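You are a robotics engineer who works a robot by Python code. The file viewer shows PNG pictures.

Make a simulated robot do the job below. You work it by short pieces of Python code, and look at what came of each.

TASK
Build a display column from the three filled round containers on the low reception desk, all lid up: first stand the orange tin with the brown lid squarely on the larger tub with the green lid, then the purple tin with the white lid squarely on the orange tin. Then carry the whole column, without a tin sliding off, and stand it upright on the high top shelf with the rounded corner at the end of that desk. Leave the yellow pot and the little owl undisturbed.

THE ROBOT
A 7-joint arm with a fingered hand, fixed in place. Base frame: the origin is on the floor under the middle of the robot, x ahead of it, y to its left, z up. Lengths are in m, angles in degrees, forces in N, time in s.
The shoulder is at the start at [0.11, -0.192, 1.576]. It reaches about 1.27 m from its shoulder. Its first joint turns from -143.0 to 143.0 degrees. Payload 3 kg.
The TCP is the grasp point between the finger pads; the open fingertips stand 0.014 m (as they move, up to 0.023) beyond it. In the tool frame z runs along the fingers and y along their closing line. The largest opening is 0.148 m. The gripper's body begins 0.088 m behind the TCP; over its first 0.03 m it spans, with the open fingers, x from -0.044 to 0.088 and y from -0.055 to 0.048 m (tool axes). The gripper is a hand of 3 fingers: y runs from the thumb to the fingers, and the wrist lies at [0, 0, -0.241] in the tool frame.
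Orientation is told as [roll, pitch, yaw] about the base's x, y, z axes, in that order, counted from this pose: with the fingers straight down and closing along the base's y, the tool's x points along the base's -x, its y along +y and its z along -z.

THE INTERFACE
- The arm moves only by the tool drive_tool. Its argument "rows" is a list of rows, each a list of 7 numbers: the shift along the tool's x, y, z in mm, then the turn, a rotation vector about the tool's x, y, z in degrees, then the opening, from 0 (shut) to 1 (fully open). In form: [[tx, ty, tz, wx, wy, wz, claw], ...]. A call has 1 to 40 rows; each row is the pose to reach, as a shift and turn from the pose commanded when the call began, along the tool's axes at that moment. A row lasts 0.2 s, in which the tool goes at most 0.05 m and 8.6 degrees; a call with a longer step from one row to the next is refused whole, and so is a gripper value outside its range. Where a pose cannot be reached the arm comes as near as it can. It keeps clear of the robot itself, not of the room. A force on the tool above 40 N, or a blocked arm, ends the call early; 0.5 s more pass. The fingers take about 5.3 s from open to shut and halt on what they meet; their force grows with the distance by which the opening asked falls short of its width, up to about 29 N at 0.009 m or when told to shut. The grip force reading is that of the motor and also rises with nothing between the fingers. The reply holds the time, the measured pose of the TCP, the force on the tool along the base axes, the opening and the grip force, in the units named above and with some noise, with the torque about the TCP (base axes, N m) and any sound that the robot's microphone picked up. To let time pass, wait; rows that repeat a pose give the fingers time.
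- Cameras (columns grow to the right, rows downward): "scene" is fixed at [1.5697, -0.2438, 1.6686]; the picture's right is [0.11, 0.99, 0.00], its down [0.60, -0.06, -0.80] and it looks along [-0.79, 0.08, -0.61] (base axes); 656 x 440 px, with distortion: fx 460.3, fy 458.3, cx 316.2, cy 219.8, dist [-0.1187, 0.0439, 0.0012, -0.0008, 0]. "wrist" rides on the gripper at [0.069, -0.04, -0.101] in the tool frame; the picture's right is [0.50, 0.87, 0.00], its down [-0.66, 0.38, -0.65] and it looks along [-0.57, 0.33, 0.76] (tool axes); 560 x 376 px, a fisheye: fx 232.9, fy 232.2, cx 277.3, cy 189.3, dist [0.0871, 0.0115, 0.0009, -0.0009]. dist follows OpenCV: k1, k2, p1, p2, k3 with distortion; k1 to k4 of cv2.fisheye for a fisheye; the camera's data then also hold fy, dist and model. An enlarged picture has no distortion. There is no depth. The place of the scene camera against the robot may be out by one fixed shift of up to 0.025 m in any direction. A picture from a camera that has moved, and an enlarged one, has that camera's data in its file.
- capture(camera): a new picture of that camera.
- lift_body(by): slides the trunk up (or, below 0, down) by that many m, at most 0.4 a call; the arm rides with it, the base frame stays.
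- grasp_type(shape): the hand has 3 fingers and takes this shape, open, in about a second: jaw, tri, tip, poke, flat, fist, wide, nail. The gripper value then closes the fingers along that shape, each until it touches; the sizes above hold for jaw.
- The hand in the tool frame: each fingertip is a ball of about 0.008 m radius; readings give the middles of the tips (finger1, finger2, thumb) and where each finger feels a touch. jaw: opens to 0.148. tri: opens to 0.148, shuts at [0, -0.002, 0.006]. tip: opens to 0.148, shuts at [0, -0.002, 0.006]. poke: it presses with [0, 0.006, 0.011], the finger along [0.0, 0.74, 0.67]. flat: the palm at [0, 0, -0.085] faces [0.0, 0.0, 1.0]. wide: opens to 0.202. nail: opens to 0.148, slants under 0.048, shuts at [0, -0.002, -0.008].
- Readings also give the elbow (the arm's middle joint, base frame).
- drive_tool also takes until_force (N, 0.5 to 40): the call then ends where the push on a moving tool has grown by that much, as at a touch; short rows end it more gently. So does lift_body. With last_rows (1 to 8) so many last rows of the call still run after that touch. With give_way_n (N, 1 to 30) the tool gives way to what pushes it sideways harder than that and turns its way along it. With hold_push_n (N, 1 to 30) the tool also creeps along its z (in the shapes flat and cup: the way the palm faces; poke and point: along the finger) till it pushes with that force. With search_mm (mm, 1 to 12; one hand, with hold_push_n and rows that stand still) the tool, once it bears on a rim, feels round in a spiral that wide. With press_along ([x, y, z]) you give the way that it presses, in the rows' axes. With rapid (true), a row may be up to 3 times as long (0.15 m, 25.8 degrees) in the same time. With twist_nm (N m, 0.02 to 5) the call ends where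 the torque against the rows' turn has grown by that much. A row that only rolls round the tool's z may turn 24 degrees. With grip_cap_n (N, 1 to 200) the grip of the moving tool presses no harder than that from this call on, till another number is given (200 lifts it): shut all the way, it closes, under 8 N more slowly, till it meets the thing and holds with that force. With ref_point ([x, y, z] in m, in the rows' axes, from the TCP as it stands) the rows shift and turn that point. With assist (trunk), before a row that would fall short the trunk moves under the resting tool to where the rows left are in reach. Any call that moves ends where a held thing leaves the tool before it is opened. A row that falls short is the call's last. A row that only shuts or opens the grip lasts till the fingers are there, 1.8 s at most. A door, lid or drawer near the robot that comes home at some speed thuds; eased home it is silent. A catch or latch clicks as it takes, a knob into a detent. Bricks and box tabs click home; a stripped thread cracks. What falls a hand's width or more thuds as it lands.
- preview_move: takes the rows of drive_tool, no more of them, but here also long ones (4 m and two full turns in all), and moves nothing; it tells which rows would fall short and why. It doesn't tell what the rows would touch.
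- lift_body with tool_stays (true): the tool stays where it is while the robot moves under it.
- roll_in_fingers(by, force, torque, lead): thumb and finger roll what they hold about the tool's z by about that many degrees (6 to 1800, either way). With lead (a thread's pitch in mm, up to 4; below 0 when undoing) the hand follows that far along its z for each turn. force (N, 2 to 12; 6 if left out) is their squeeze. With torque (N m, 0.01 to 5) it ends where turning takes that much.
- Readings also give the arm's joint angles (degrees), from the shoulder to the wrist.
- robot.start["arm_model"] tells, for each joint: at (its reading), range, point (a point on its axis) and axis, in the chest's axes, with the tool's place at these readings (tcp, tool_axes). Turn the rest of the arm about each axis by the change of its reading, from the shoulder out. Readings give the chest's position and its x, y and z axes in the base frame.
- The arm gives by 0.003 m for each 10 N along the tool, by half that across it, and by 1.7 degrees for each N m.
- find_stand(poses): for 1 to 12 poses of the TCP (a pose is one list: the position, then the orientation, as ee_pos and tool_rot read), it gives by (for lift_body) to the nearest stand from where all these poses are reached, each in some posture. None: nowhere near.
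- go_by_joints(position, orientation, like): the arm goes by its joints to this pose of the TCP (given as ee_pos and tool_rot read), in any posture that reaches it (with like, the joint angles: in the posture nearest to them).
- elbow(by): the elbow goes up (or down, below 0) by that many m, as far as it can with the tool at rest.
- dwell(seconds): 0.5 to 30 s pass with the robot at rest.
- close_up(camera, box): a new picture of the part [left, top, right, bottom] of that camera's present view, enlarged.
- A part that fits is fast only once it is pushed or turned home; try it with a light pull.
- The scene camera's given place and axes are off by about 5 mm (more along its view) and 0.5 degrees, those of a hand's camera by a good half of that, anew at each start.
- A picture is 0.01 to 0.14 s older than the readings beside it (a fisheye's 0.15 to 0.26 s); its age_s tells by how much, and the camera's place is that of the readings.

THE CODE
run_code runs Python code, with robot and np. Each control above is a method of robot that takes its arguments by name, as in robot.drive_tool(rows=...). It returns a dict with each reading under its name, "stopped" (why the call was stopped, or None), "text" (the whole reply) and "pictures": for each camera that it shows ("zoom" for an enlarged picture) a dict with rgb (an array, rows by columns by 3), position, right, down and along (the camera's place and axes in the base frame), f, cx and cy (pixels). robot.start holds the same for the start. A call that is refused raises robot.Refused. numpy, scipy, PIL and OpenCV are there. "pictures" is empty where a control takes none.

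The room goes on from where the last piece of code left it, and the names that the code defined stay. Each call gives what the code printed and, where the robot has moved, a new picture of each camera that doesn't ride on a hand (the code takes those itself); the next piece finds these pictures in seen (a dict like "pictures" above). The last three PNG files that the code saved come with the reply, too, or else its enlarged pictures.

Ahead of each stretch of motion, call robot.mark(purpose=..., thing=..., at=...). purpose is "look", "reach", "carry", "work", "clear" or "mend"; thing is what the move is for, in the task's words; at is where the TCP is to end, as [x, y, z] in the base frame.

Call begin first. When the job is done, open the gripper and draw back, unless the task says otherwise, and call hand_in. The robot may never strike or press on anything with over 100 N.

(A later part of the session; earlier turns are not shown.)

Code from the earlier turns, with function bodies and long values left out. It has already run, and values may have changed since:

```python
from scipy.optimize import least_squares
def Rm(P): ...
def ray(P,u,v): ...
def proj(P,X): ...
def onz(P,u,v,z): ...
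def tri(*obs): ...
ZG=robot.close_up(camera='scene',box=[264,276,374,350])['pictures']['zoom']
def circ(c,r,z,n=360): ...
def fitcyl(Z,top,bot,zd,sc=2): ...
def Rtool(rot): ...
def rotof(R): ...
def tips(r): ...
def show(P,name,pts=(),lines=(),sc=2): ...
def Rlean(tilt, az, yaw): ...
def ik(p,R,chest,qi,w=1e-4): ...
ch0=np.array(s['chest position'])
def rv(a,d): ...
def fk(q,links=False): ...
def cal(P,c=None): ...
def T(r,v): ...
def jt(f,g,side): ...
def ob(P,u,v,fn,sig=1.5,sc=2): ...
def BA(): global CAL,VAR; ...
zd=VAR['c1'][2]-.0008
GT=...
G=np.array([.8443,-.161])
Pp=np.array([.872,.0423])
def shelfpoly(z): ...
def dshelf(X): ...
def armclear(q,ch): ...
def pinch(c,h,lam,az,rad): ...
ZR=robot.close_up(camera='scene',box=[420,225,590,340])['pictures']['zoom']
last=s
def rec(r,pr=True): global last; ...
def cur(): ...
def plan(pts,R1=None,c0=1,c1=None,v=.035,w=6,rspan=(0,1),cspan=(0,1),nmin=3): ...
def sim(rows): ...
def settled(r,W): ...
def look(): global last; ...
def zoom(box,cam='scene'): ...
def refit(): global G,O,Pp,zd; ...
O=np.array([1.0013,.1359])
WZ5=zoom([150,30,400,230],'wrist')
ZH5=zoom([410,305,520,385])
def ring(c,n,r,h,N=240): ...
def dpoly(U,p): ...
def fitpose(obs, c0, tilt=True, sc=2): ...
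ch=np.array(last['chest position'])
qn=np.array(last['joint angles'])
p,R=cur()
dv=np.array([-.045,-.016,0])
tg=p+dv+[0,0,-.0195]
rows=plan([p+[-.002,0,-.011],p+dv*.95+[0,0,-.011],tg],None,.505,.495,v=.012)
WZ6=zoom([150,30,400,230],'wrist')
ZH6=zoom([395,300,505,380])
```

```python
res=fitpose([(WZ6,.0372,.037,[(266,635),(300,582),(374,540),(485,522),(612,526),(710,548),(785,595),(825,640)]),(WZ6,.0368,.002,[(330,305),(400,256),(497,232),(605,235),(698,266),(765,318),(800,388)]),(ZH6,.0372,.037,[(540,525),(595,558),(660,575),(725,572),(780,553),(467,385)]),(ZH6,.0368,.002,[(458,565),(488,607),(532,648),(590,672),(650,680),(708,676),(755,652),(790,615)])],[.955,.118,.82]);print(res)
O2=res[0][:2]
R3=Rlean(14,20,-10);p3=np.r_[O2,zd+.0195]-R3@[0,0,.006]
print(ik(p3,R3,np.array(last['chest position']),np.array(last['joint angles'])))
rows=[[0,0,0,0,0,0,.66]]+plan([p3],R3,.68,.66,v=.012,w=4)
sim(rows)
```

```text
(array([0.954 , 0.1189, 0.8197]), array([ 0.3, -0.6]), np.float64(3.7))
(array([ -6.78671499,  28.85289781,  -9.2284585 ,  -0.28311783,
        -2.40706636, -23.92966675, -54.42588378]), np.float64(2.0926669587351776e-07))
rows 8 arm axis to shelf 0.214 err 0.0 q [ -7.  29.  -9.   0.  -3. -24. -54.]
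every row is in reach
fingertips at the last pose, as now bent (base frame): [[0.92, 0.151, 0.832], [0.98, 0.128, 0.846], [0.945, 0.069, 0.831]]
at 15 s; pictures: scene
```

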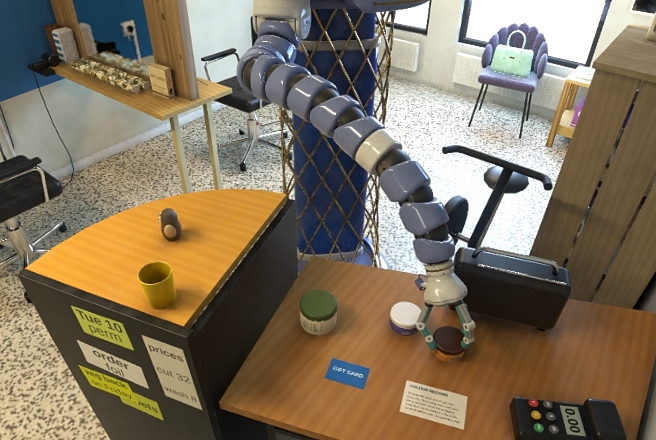

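```python
robot.mark(purpose='reach',thing='orange tin with the brown lid',at=p3.tolist())
rec(robot.drive_tool(rows=rows))
W7=look();r7=last;print(p3,tips(last))
show(cal(W7),'w7.png',tips(last),[circ(O2,.0372,zd+.037)])
tp=tips(last)
if last['stopped'] is None and np.linalg.norm(cur()[0]-p3)<.004:
    rec(robot.drive_tool(rows=[[0,0,0,0,0,0,0]],grip_cap_n=16))
    W8=look();r8=last;print(tips(last))
    WZ8=zoom([150,60,400,260],'wrist');show(cal(WZ8),'wz8.png',tips(last))
    ZH8=zoom([395,300,505,380]);show(cal(ZH8),'zh8.png',tips(last))
```

```text
time_s: 17.4
ee_pos: [0.9527, 0.1175, 0.8428]
tool_rot: [6.7, -11.8, -11.0]
contact_force: [0.3, 0.0, -0.1]
torque: [0.01, -0.02, 0.0]
finger_gap: 0.0988
grip_force: 0.0
shape: jaw
fingertips: [[0.0499, 0.0292, 0.0049], [-0.0483, 0.0286, 0.0059], [-0.0004, -0.0572, 0.0057]]
joint angles: [-4.5, 28.6, -10.9, 0.3, -3.5, -24.5, -53.2]
elbow: [0.6549, -0.0149, 1.1838]
joints allow a turn about the tool's z of: [230.0, -110.0]
trunk travel left (down, up): [-0.534, 0.356]
chest position: [0.0025, -0.0009, 1.3294]
chest axes: [[1.0, -0.0001, -0.0024], [0.0001, 1.0, 0.0005], [0.0024, -0.0005, 1.0]]
settled [0.9539 0.1179 0.8426] [  6.78 -11.94 -10.83]
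[0.95263601 0.11840355 0.84361094] [[0.91177191 0.15608902 0.83088498]
 [1.00626202 0.13752641 0.85016315]
 [0.9462391  0.06224032 0.83053296]]
time_s: 19.3
ee_pos: [0.9525, 0.1175, 0.8427]
tool_rot: [6.6, -11.8, -11.0]
contact_force: [-0.6, 0.7, -0.3]
mean force: [-0.09, -0.24, 0.07]
torque: [0.0, 0.03, 0.01]
finger_gap: 0.0672
grip_force: 16.7
shape: jaw
fingertips: [[0.0359, 0.0195, 0.0057], [-0.0367, 0.0204, 0.0068], [0.0001, -0.0422, 0.0058]]
touch: [[0.0301, 0.0176, 0.0072], [-0.0308, 0.0181, 0.0053], [0.0001, -0.0369, 0.006]]
joint angles: [-4.7, 28.6, -10.8, 0.2, -3.5, -24.5, -53.1]
elbow: [0.6552, -0.0144, 1.1867]
joints allow a turn about the tool's z of: [230.0, -110.0]
trunk travel left (down, up): [-0.534, 0.356]
chest position: [0.0025, -0.0011, 1.3294]
chest axes: [[1.0, 0.0, -0.0024], [0.0, 1.0, 0.0006], [0.0024, -0.0006, 1.0]]
settled [0.9537 0.1178 0.8425] [  6.67 -11.93 -10.83]
[[0.92369394 0.14398533 0.83173563]
 [0.99385452 0.13160831 0.84577424]
 [0.94806432 0.07694399 0.83202397]]
at 19 s; pictures: scene, w7.png, wz8.png, zh8.png
```

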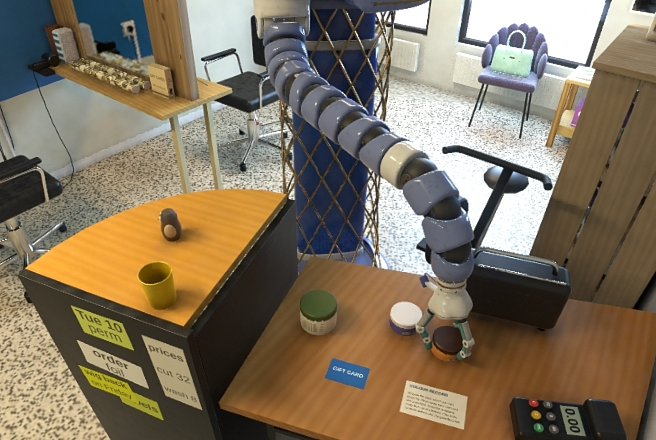

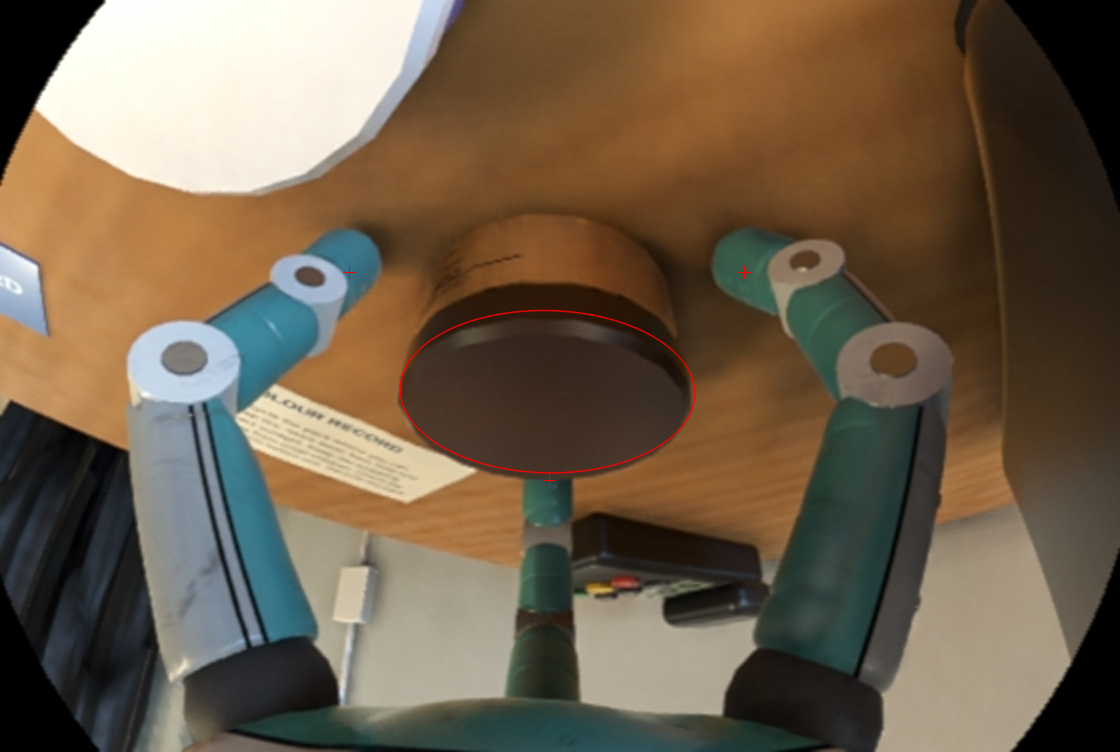

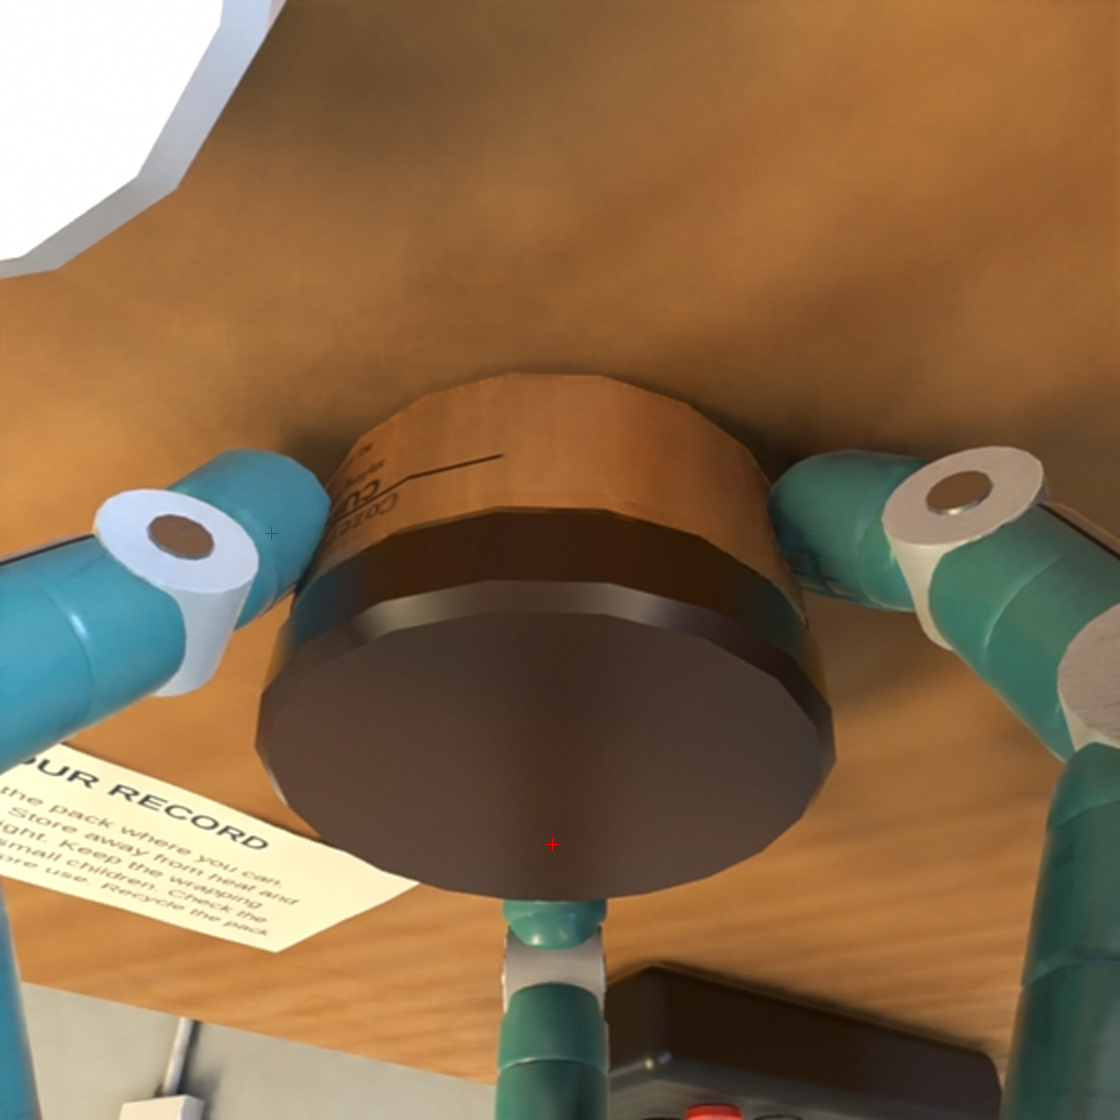

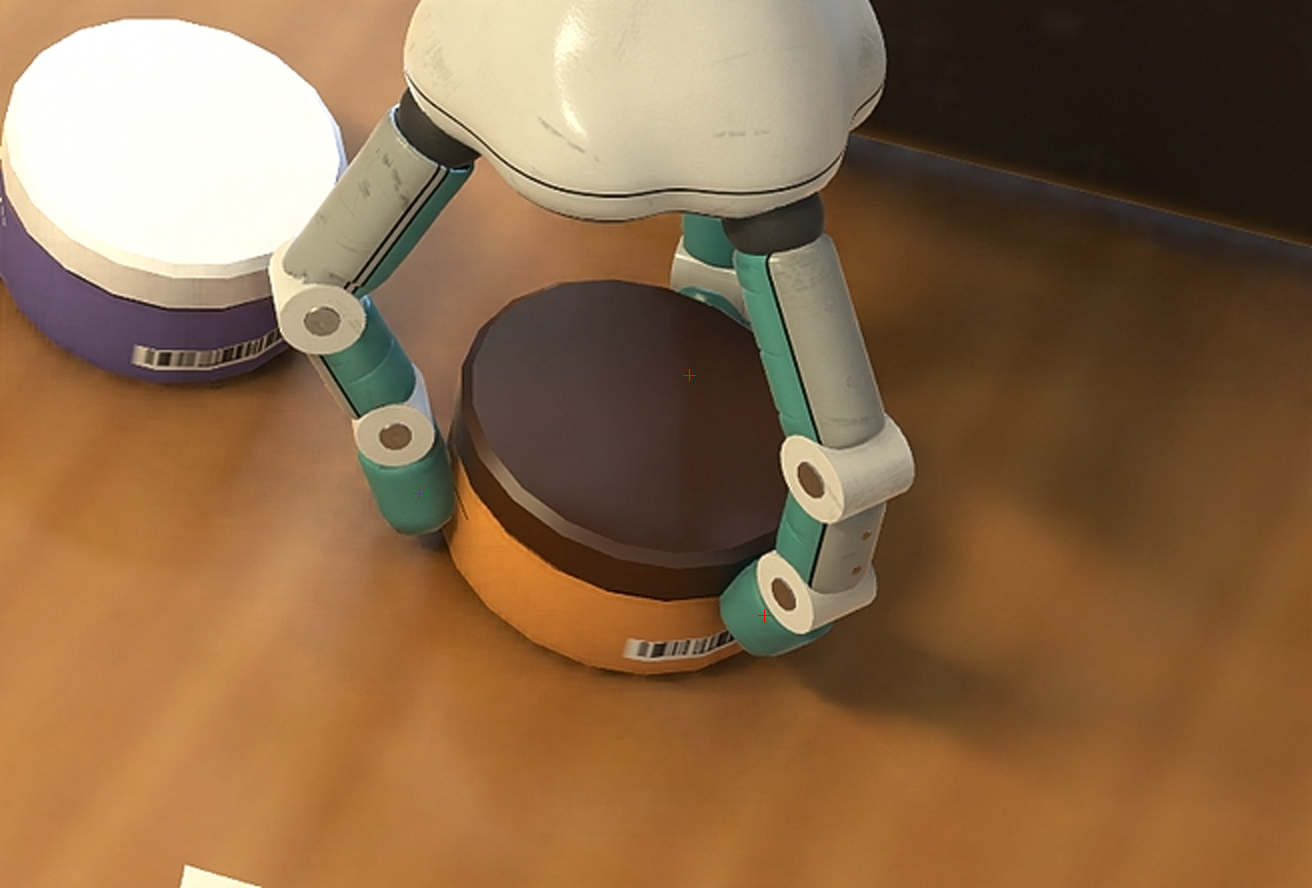

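```python
OB8=[(WZ8,.0372,.037,[(255,748),(262,692),(306,640),(385,600),(490,580),(610,584),(712,612),(790,657),(832,710),(835,762)]),(WZ8,.0368,.002,[(360,438),(422,398),(510,373),(605,376),(690,403),(750,450)]),(ZH8,.0372,.037,[(460,368),(462,420),(485,472),(527,518),(588,552),(655,570),(725,567)]),(ZH8,.0368,.002,[(452,562),(480,602),(527,641),(585,666),(645,675),(705,670)])]
res=fitpose(OB8,[.955,.118,.82]);print(res,fitpose(OB8[:2],[.955,.118,.82]),fitpose(OB8[2:],[.955,.118,.82],False))
def touchc(r):
    X=T(r,np.array(r['touch'],float));o=least_squares(lambda x:np.hypot(*(X[:,:2]-x[:2]).T)-x[2],[*X.mean(0)[:2],.037]);return o.x.round(4),X[:,2].round(4)
print(last['touch']);print(touchc(last))
for by in (0,-.04,-.08,-.12):
    print(by,[(t,round(float(ik(np.r_[Pp+[.01,.003],zd+.026],Rlean(t,17,-10),ch0+[0,0,by],qn)[1]),3)) for t in (0,4,8,12)])
```

```text
(array([0.954 , 0.1181, 0.8207]), array([-0.5, -0.7]), np.float64(1.7)) (array([0.9543, 0.118 , 0.8201]), array([-0.3, -0.6]), np.float64(0.9)) (array([0.9467, 0.1222, 0.8106]), array([0., 0.]), np.float64(0.9))
[[0.0301, 0.0176, 0.0072], [-0.0308, 0.0181, 0.0053], [0.0001, -0.0369, 0.006]]
(array([0.9549, 0.1169, 0.0353]), array([0.8313, 0.8458, 0.8324]))
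0 [(0, 0.008), (4, 0.0), (8, 0.0), (12, 0.0)]
-0.04 [(0, 0.0), (4, 0.0), (8, 0.0), (12, 0.0)]
-0.08 [(0, 0.0), (4, 0.0), (8, 0.0), (12, 0.0)]
-0.12 [(0, 0.0), (4, 0.0), (8, 0.0), (12, 0.0)]
at 19 s; pictures: none, as the robot has not moved
```

```python
p,R=cur()
tinT=R.T@(np.array([.9542,.118,.8203])-p);upT=R.T@[0,0,1]
Rp=rv([0,0,1],-40)@R
ztop=zd+.0655
pPl=np.r_[G,ztop]-Rp@tinT
robot.mark(purpose='carry',thing='orange tin with the brown lid',at=pPl.tolist())
rec(robot.lift_body(by=.11))
if last['stopped'] is None and all(isinstance(t,list) for t in last['touch']):
    rows=plan([pPl+[.01,.03,.055],pPl+[0,0,.02]],Rp,0,v=.03,w=5)
    sim(rows)
    rec(robot.drive_tool(rows=rows))
    print(armclear(np.array(last['joint angles']),np.array(last['chest position'])))
W9=look();r9=last
show(cal(W9),'w9.png',tips(last),[circ(G,.0431,zd+.063)])
WZ9=zoom([150,10,400,260],'wrist');show(cal(WZ9),'wz9.png',tips(last))
ZH9=zoom([245,240,395,341]);show(cal(ZH9),'zh9.png',tips(last))
```

```text
time_s: 22.0
ee_pos: [0.9515, 0.1182, 0.9518]
tool_rot: [6.6, -11.8, -11.0]
contact_force: [0.2, 0.3, -1.4]
torque: [-0.01, 0.0, -0.01]
finger_gap: 0.0672
grip_force: 15.9
shape: jaw
fingertips: [[0.0359, 0.0195, 0.0057], [-0.0353, 0.0198, 0.0059], [0.0001, -0.0422, 0.0058]]
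touch: [[0.0307, 0.018, 0.0065], [-0.0318, 0.0186, 0.0037], [0.0001, -0.0369, 0.006]]
joint angles: [-4.5, 28.6, -10.9, 0.2, -3.5, -24.4, -53.1]
elbow: [0.6548, -0.0178, 1.295]
trunk travel left (down, up): [-0.644, 0.246]
chest position: [0.0041, -0.0001, 1.4388]
chest axes: [[1.0, -0.0001, -0.0025], [0.0001, 1.0, 0.0005], [0.0025, -0.0005, 1.0]]
rows 14 arm axis to shelf 0.16 err 0.0262 q [ 41.  37. -36. -10.  13. -17. -17.]
every row is in reach
fingertips at the last pose, as now bent (base frame): [[0.836, -0.12, 0.915], [0.88, -0.174, 0.929], [0.811, -0.187, 0.915]]
time_s: 28.0
ee_pos: [0.8405, -0.1608, 0.9259]
tool_rot: [7.1, -12.0, -51.0]
contact_force: [-0.4, -0.2, -1.3]
torque: [0.01, -0.03, 0.0]
finger_gap: 0.0671
grip_force: 15.6
shape: jaw
fingertips: [[0.0359, 0.0195, 0.0057], [-0.0356, 0.0208, 0.006], [0.0001, -0.0422, 0.0058]]
touch: [[0.031, 0.018, 0.0067], [-0.0314, 0.0179, 0.005], [-0.0002, -0.0376, 0.0056]]
joint angles: [-37.4, 12.0, 31.5, 18.6, 44.9, -35.7, -21.9]
elbow: [0.5317, -0.2184, 1.1545]
joints allow a turn about the tool's z of: [190.0, -150.0]
trunk travel left (down, up): [-0.644, 0.246]
chest position: [0.0034, -0.0021, 1.44]
chest axes: [[1.0, -0.0001, -0.0019], [0.0001, 1.0, 0.0012], [0.0019, -0.0012, 1.0]]
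0.147
settled [ 0.8432 -0.1603  0.9246] [  7.07 -12.11 -50.87]
at 28 s; pictures: scene, w9.png, wz9.png, zh9.png
```

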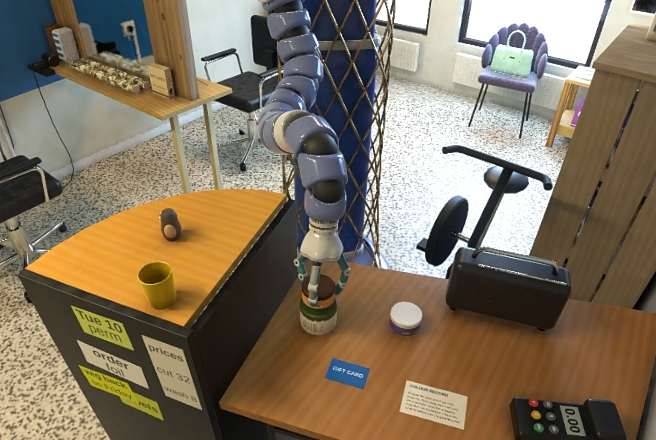

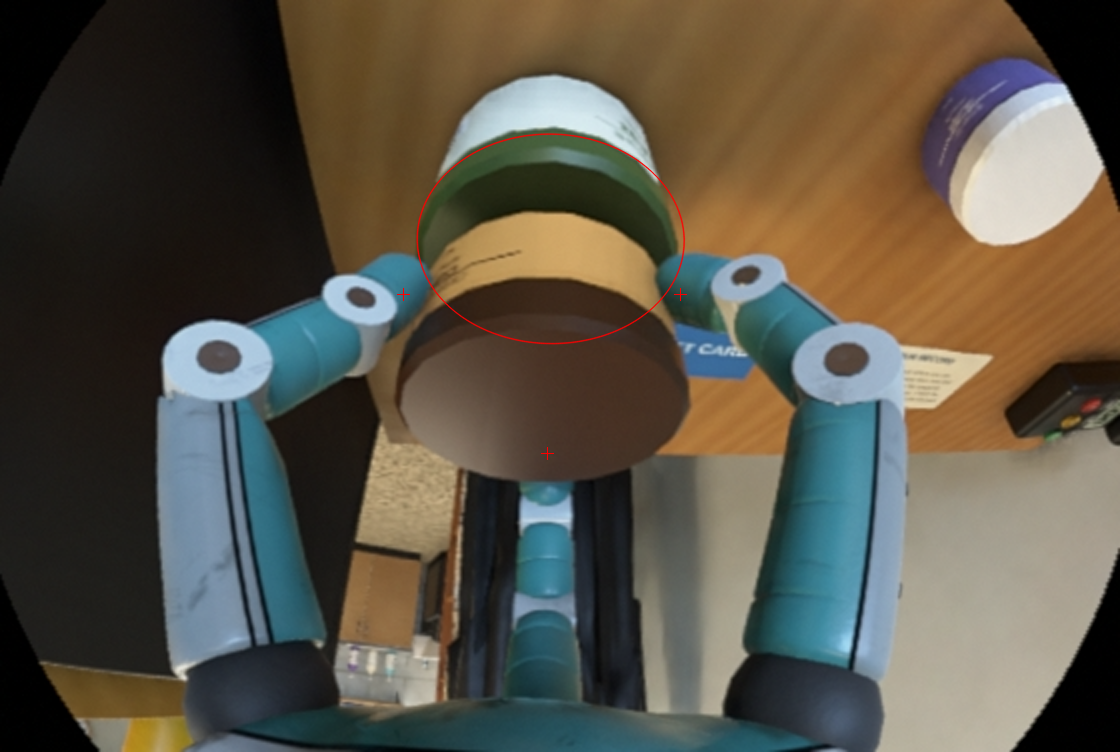

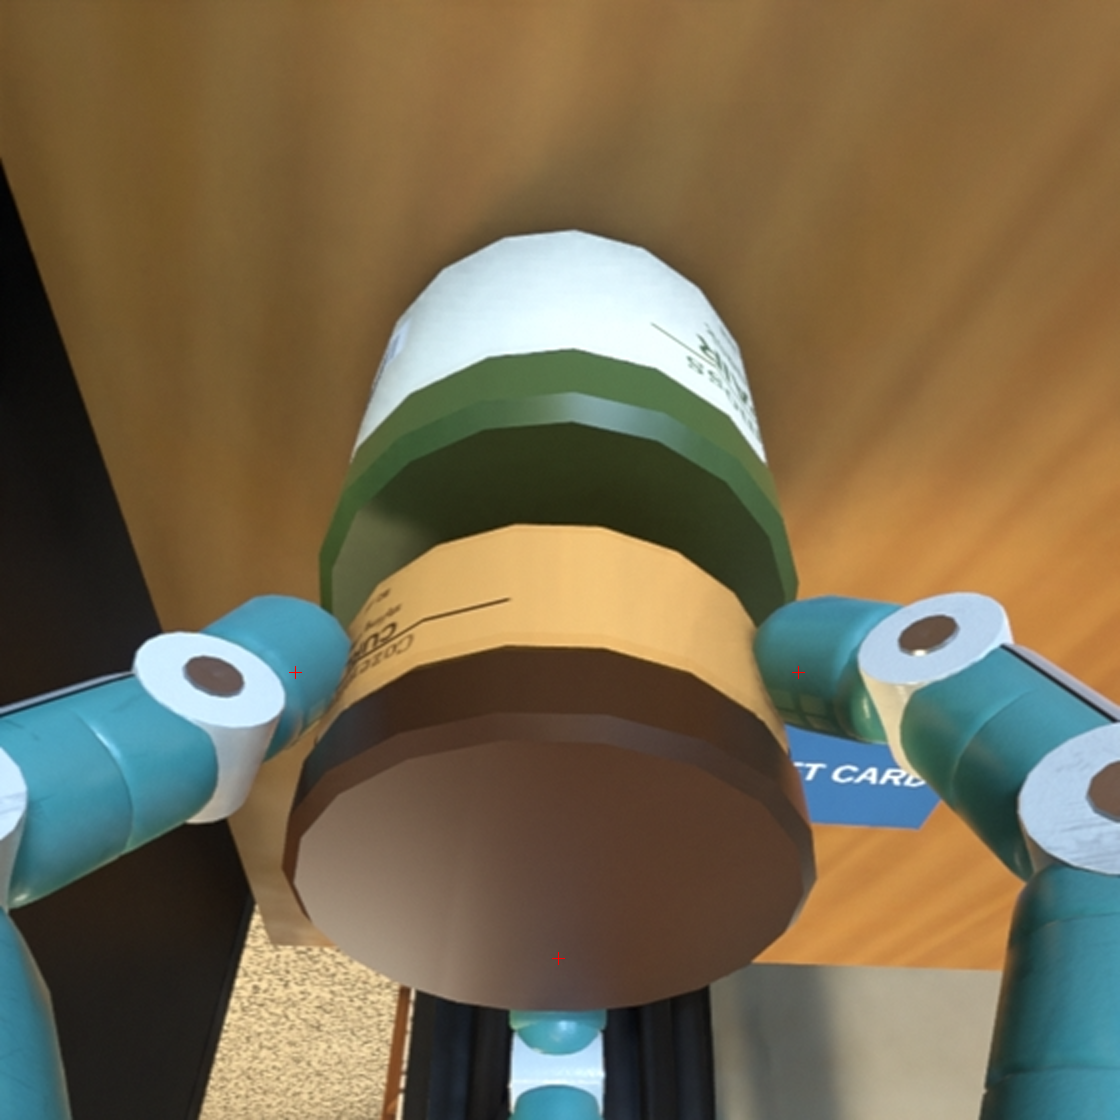

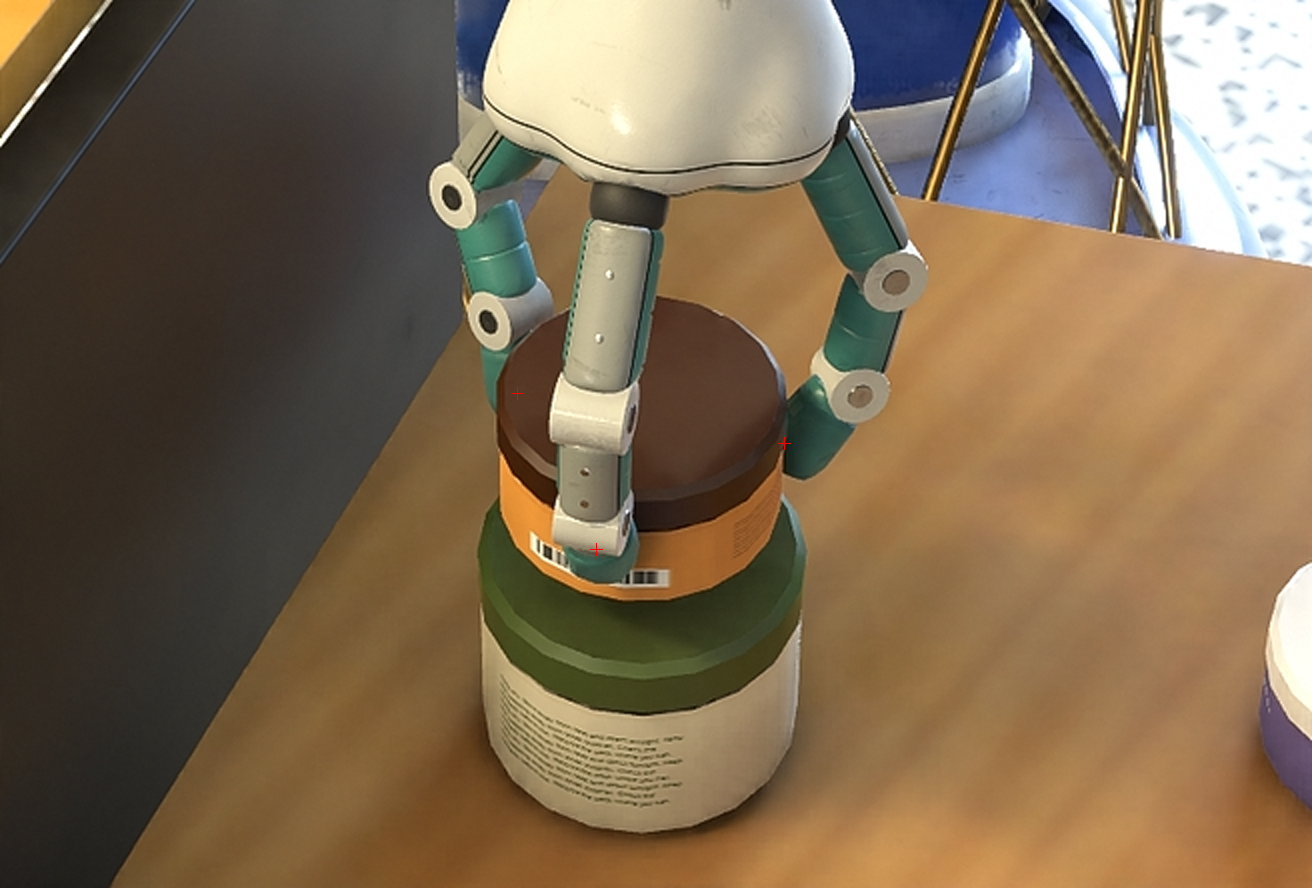

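```python
def fitsize(obs,c0,r0,h0,sc=2):
    def f(x):
        e=[]
        for P,kind,pts in obs:
            r,h={'t':(x[3],x[4]),'b':(x[3]-.0004,.002),'T':(x[3]-x[5],x[4]+x[6])}[kind]
            Uu=(proj(cal(P),ring(x[:3],[0,0,1],r,h))+.5)*sc-.5;e+=[dpoly(Uu,np.array(p,float)) for p in pts]
        return e
    o=least_squares(f,[*c0,r0,h0,.003,.003],x_scale=.01);return o.x.round(4),np.sqrt(np.mean(o.fun**2)).round(1)
gw_t=[(318,558),(342,492),(395,437),(475,400),(572,392),(665,411),(735,456),(782,517),(798,585)]
gw_b=[(402,320),(443,268),(503,238),(575,229),(642,247),(700,285)]
gw_T=[(332,578),(357,513),(407,463),(480,430),(570,422),(658,439),(722,479),(765,537),(782,595)]
gs_T=[(440,310),(450,365),(481,416),(528,453),(588,473),(651,476),(714,466),(772,441),(820,403),(850,357),(860,308),(850,262),(818,219),(772,186),(712,166),(648,161),(585,168),(527,190),(480,223),(450,265)]
print('tub',fitsize([(WZ9,'t',gw_t),(WZ9,'b',gw_b),(WZ9,'T',gw_T),(ZG,'t',GT[0]),(ZG,'b',GT[1]),(ZG,'T',gs_T)],[*G,zd],.043,.063))
ow_t=[(283,865),(292,815),(335,765),(410,728),(505,712),(610,715),(705,740),(775,782),(812,832),(816,880)]
ow_b=[(378,588),(437,547),(517,524),(602,527),(680,552),(733,594)]
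ow_T=[(293,875),(302,830),(345,790),(415,757),(505,742),(608,745),(695,768),(762,803),(800,845),(803,890)]
os_t=[(497,405),(505,440),(527,470),(660,502),(705,493),(745,473),(772,445),(786,410)]
os_b=[(503,520),(522,552),(632,601),(675,598),(715,587),(750,562),(772,530)]
print('tin',fitsize([(WZ9,'t',ow_t),(WZ9,'b',ow_b),(WZ9,'T',ow_T),(ZH9,'t',os_t),(ZH9,'b',os_b)],[*G,zd+.085],.037,.037))
print(fitpose([(WZ9,.0372,.037,ow_t),(WZ9,.0368,.002,ow_b)],[*G,zd+.085]),T(last,tinT),cur()[1]@upT)
print(fitpose([(WZ9,.0433,.063,gw_t),(WZ9,.0429,.002,gw_b)],[*G,zd],False))
print(fitcyl(cal(WZ9),gw_t,gw_b,.8195),fitcyl(cal(ZG),*GT,.8195))
```

```text
tub (array([ 0.843 , -0.1592,  0.8213,  0.0428,  0.062 ,  0.0025,  0.0035]), np.float64(4.1))
tin (array([ 0.8424, -0.1599,  0.9031,  0.0367,  0.0358,  0.0017,  0.0026]), np.float64(2.3))
(array([ 0.8444, -0.1606,  0.9019]), array([-1.4,  0.2]), np.float64(1.1)) [ 0.84385023 -0.16046627  0.90244258] [-0.00729889 -0.00175195  0.99997183]
(array([ 0.8446, -0.1607,  0.8174]), array([0., 0.]), np.float64(2.0))
(array([ 0.8441, -0.1604,  0.0432,  0.0617]), np.float64(0.0008)) (array([ 0.8417, -0.1584,  0.0431,  0.0627]), np.float64(0.0015))
at 28 s; pictures: none, as the robot has not moved
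```

```python
def rowsW(dl,claw):
    R=cur()[1];return [[*(np.array(d)@R*1000).round(3),0,0,0,claw] for d in dl]
p,R=cur()
robot.mark(purpose='carry',thing='orange tin with the brown lid',at=(p+[0,0,-.018]).tolist())
rec(robot.drive_tool(rows=rowsW([[0,.0004,-z/1000] for z in (3,7,11,13.5,15,16,17,18,19,20,21,22)],0),until_force=2.5))
W10=look();r10=last;print(T(last,tinT))
WZ10=zoom([150,10,400,260],'wrist');show(cal(WZ10),'wz10.png')
ZH10=zoom([245,240,395,341]);show(cal(ZH10),'zh10.png')
```

```text
time_s: 30.1
ee_pos: [0.8427, -0.1593, 0.9102]
tool_rot: [7.0, -12.0, -50.9]
contact_force: [0.6, -1.0, -0.7]
torque: [0.0, 0.05, -0.04]
finger_gap: 0.0671
grip_force: 16.2
shape: jaw
fingertips: [[0.036, 0.0211, 0.0062], [-0.0356, 0.0208, 0.006], [0.0001, -0.0422, 0.0058]]
touch: [[0.0313, 0.0182, 0.0055], [-0.0311, 0.0181, 0.0051], [0.0002, -0.0365, 0.006]]
joint angles: [-37.6, 11.8, 31.0, 18.3, 44.0, -35.2, -22.1]
elbow: [0.5289, -0.2151, 1.1472]
joints allow a turn about the tool's z of: [190.0, -150.0]
trunk travel left (down, up): [-0.643, 0.247]
chest position: [0.0034, -0.0021, 1.44]
chest axes: [[1.0, 0.0, -0.0019], [0.0, 1.0, 0.0012], [0.0019, -0.0012, 1.0]]
stopped in row 8: the force on the tool changed by as much as was asked; the commanded pose now lies on the row's line, as far along as the tool got
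settled [ 0.8433 -0.1602  0.9098] [  7.14 -12.02 -50.76]
[ 0.84391303 -0.16025223  0.88766097]
at 30 s; pictures: scene, wz10.png, zh10.png
```

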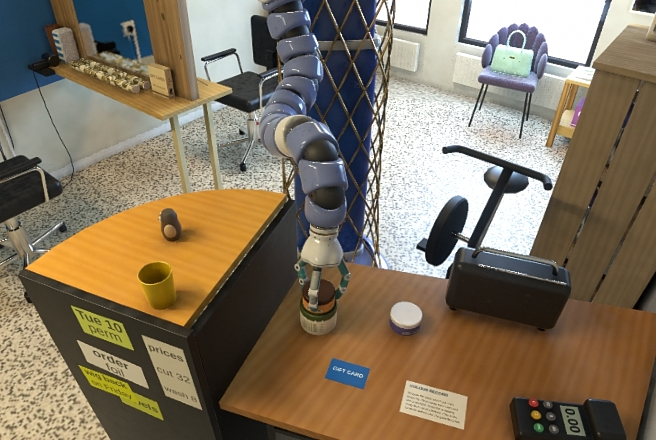

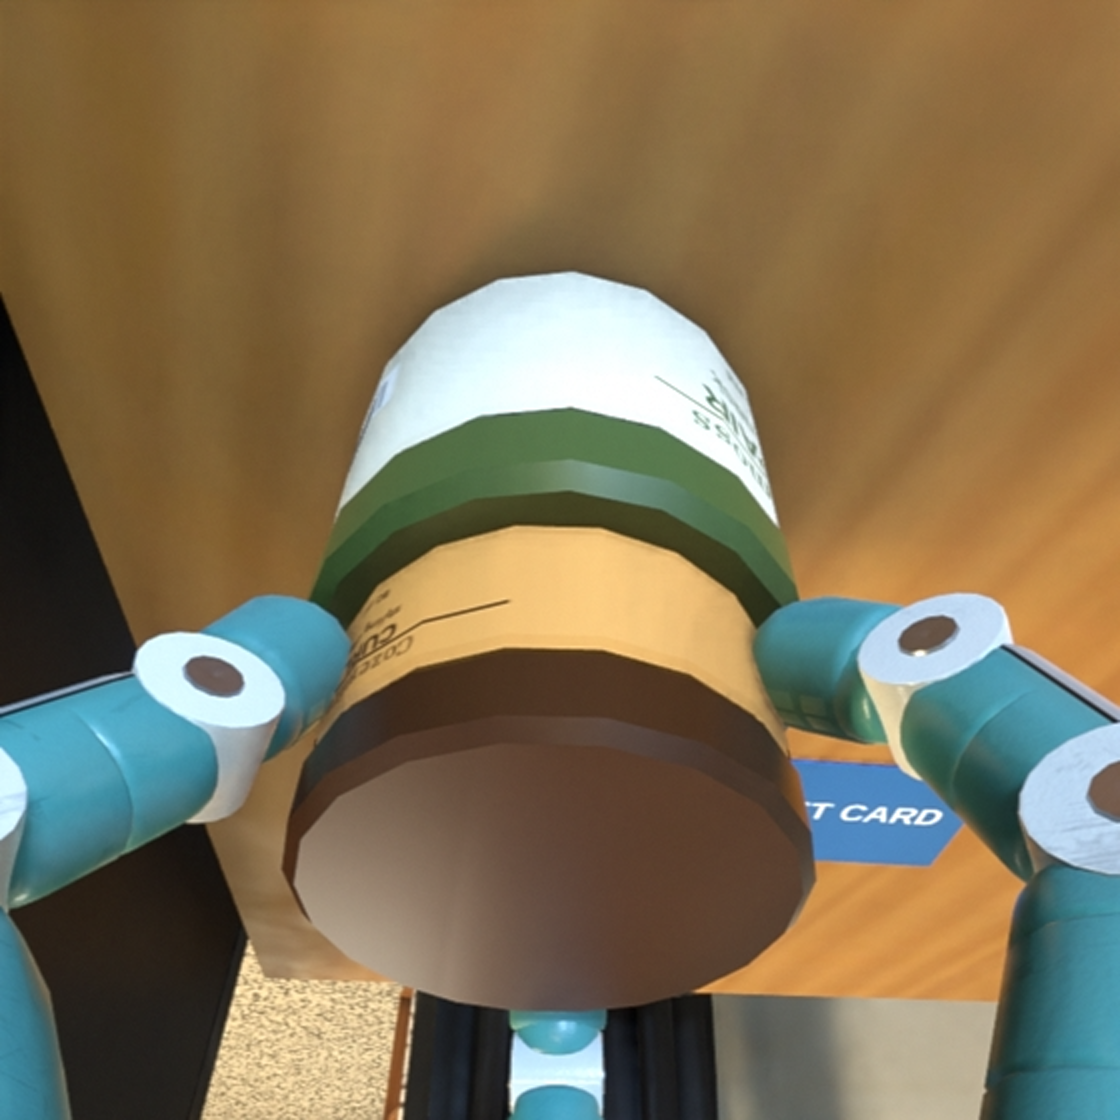

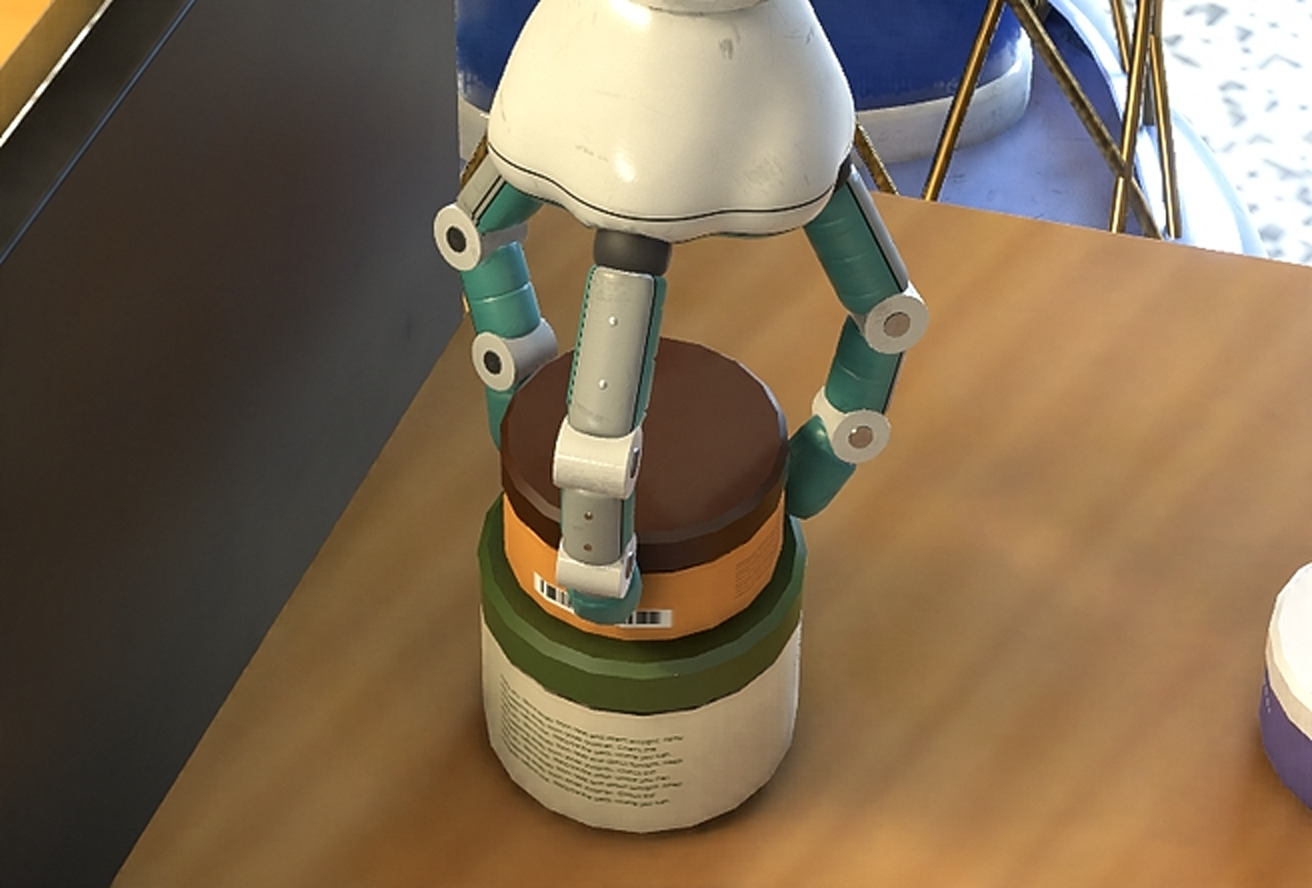

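```python
p,R=cur()
robot.mark(purpose='clear',thing='orange tin with the brown lid',at=(p+[0,0,.06]).tolist())
rec(robot.drive_tool(rows=[[0,0,0,0,0,0,.68]]))
Pp=np.array([.871,.0415]);zd=.8195
RP=Rlean(3,17,-20);pP=np.r_[Pp,zd+.022]-RP@[0,0,.006]
robot.mark(purpose='reach',thing='purple tin with the white lid',at=pP.tolist())
rows=plan([p+[0,0,.04],p+[0,.005,.075],[pP[0],pP[1]-.01,p[2]+.065],pP+[0,0,.05]],RP,.68,v=.035,rspan=(.18,.95))
sim(rows)
rec(robot.drive_tool(rows=rows))
W11=look();r11=last
WZ11=zoom([150,10,400,260],'wrist');show(cal(WZ11),'wz11.png',[],[circ(Pp,.0377,zd+.0356)])
ZH11=zoom([264,266,374,340]);show(cal(ZH11),'zh11.png')
```

```text
time_s: 31.3
ee_pos: [0.8425, -0.1589, 0.91]
tool_rot: [7.1, -12.0, -50.9]
contact_force: [-0.5, 0.3, -0.1]
mean force: [-0.04, 0.23, 0.17]
torque: [-0.03, 0.03, -0.01]
finger_gap: 0.1011
grip_force: 0.1
shape: jaw
fingertips: [[0.0507, 0.0277, 0.0054], [-0.0502, 0.0284, 0.006], [0.0004, -0.0593, 0.0057]]
joint angles: [-37.6, 11.7, 31.1, 18.3, 44.1, -35.2, -22.0]
elbow: [0.53, -0.2158, 1.1483]
joints allow a turn about the tool's z of: [190.0, -150.0]
trunk travel left (down, up): [-0.643, 0.247]
chest position: [0.0033, -0.0021, 1.44]
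chest axes: [[1.0, 0.0, -0.0018], [0.0, 1.0, 0.0012], [0.0018, -0.0012, 1.0]]
rows 14 arm axis to shelf 0.143 err 0.0 q [-41.  21.  17.   9.  15. -34. -57.]
every row is in reach
fingertips at the last pose, as now bent (base frame): [[0.832, 0.086, 0.891], [0.927, 0.051, 0.895], [0.85, -0.014, 0.89]]
time_s: 34.6
ee_pos: [0.8681, 0.0411, 0.8977]
tool_rot: [1.9, -2.2, -20.2]
contact_force: [0.8, 0.8, 0.4]
torque: [-0.02, -0.01, 0.0]
finger_gap: 0.1009
grip_force: 0.1
shape: jaw
fingertips: [[0.0507, 0.0277, 0.0054], [-0.0502, 0.0284, 0.006], [0.0004, -0.0593, 0.0057]]
joint angles: [-51.6, 23.8, 23.3, 4.5, 14.1, -30.6, -62.1]
elbow: [0.5935, 0.0012, 1.2336]
joints allow a turn about the tool's z of: [230.0, -110.0]
trunk travel left (down, up): [-0.643, 0.247]
chest position: [0.0029, -0.0004, 1.4389]
chest axes: [[1.0, 0.0001, -0.0021], [-0.0001, 1.0, 0.0004], [0.0021, -0.0004, 1.0]]
settled [0.8685 0.0413 0.8984] [  1.93  -2.42 -19.98]
at 35 s; pictures: scene, wz11.png, zh11.png
```

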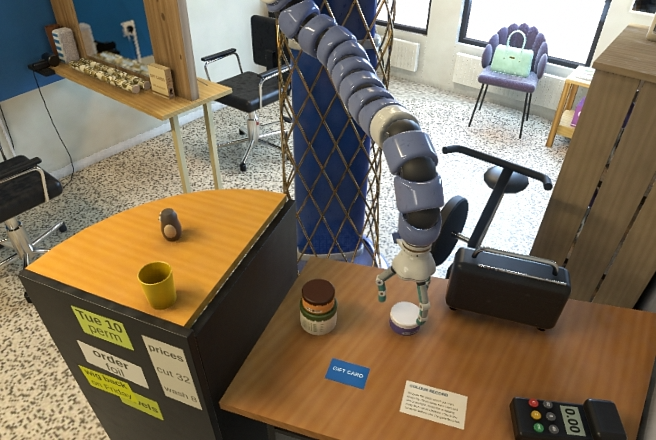

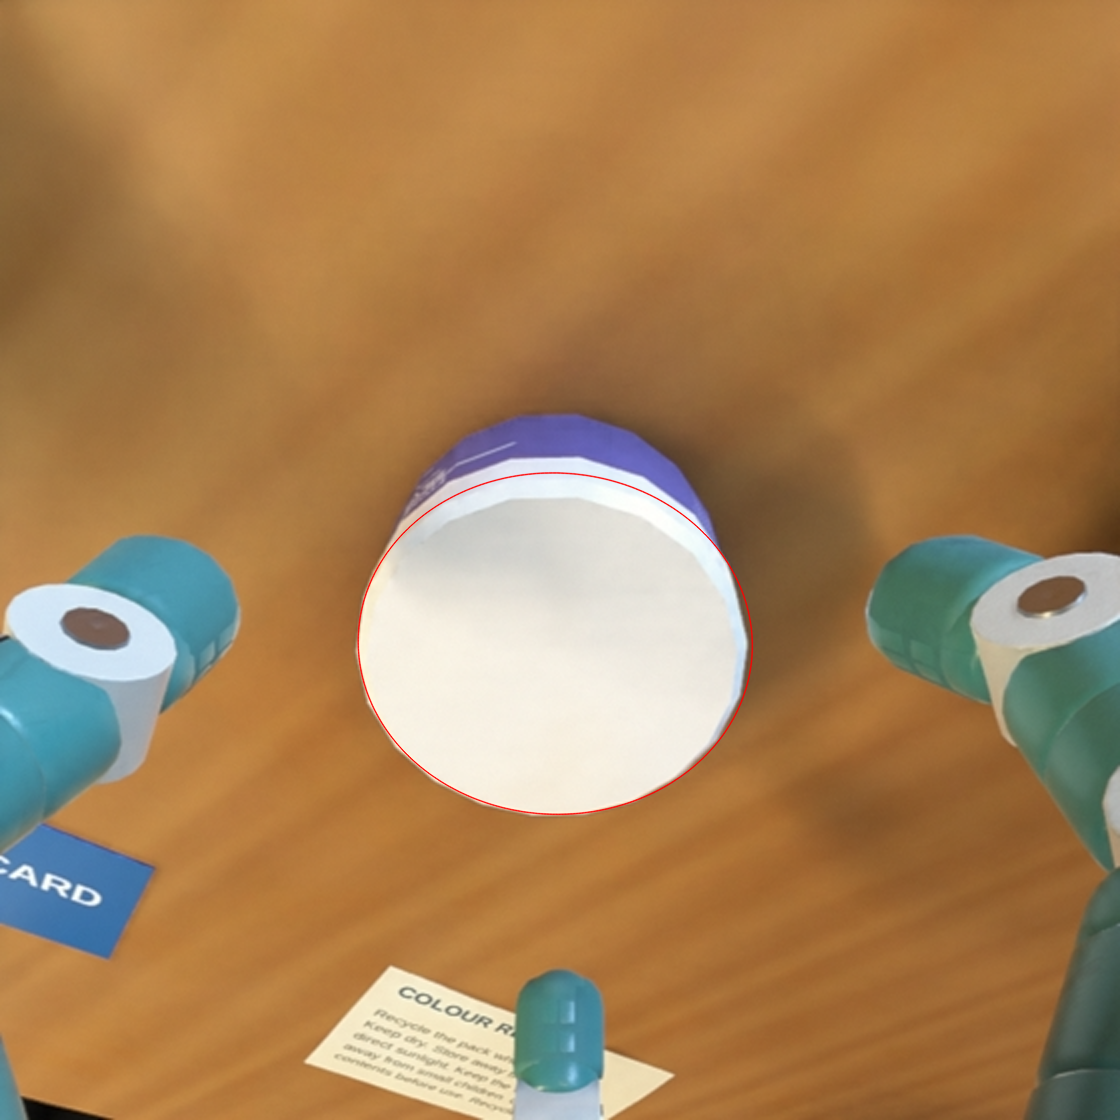

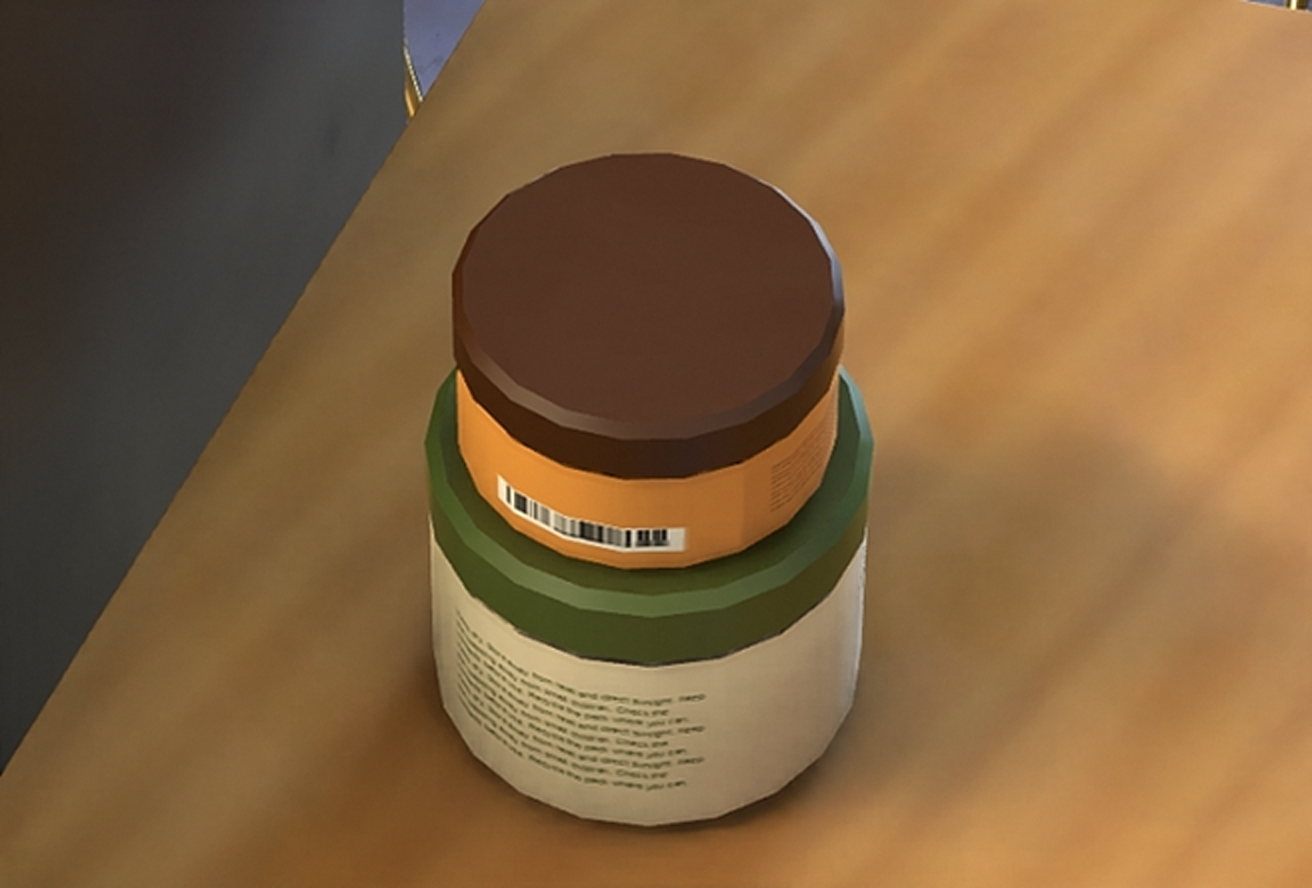

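```python
rows=plan([pP+[0,0,.02],pP],RP,.68,.64,v=.016)
sim(rows)
robot.mark(purpose='reach',thing='purple tin with the white lid',at=pP.tolist())
rec(robot.drive_tool(rows=rows))
if last['stopped'] is None and np.linalg.norm(cur()[0]-pP)<.004:
    rec(robot.drive_tool(rows=[[0,0,0,0,0,0,0]],grip_cap_n=16))
W12=look();r12=last;print(touchc(last))
WZ12=zoom([150,60,400,260],'wrist');show(cal(WZ12),'wz12.png')
ZH12=zoom([330,245,480,346]);show(cal(ZH12),'zh12.png')
```

```text
rows 5 arm axis to shelf 0.265 err 0.0 q [-45.  24.  18.   3.  12. -28. -61.]
every row is in reach
fingertips at the last pose, as now bent (base frame): [[0.834, 0.086, 0.84], [0.929, 0.051, 0.844], [0.852, -0.014, 0.839]]
time_s: 36.1
ee_pos: [0.8724, 0.0415, 0.8462]
tool_rot: [1.9, -2.3, -20.2]
contact_force: [-0.3, 0.0, -0.4]
torque: [-0.02, 0.03, -0.01]
finger_gap: 0.0949
grip_force: 0.2
shape: jaw
fingertips: [[0.0474, 0.028, 0.0061], [-0.0483, 0.0277, 0.0056], [0.0002, -0.0554, 0.007]]
joint angles: [-45.7, 23.8, 19.0, 2.9, 11.9, -27.9, -61.5]
elbow: [0.6048, -0.0019, 1.2078]
joints allow a turn about the tool's z of: [230.0, -130.0]
trunk travel left (down, up): [-0.643, 0.247]
chest position: [0.0029, -0.0005, 1.4389]
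chest axes: [[1.0, 0.0001, -0.0021], [-0.0001, 1.0, 0.0004], [0.0021, -0.0004, 1.0]]
time_s: 38.0
ee_pos: [0.8724, 0.0413, 0.8459]
tool_rot: [1.9, -2.3, -20.2]
contact_force: [-1.0, 0.1, 0.1]
mean force: [-0.08, -0.01, 0.0]
torque: [0.02, 0.0, 0.02]
finger_gap: 0.0654
grip_force: 15.7
shape: jaw
fingertips: [[0.0348, 0.021, 0.0066], [-0.0365, 0.0206, 0.0058], [0.0005, -0.0399, 0.0063]]
touch: [[0.0311, 0.0191, 0.0058], [-0.031, 0.0184, 0.0043], [0.0004, -0.0348, 0.0055]]
joint angles: [-45.7, 23.8, 19.0, 2.9, 11.9, -27.9, -61.5]
elbow: [0.6039, 0.0003, 1.207]
joints allow a turn about the tool's z of: [230.0, -130.0]
trunk travel left (down, up): [-0.643, 0.247]
chest position: [0.0031, -0.0005, 1.4389]
chest axes: [[1.0, 0.0, -0.0022], [0.0, 1.0, 0.0004], [0.0022, -0.0004, 1.0]]
settled [0.8729 0.042  0.8456] [  1.94  -2.31 -19.9 ]
(array([0.8732, 0.0431, 0.0357]), array([0.8392, 0.8432, 0.8389]))
at 38 s; pictures: scene, wz12.png, zh12.png
```

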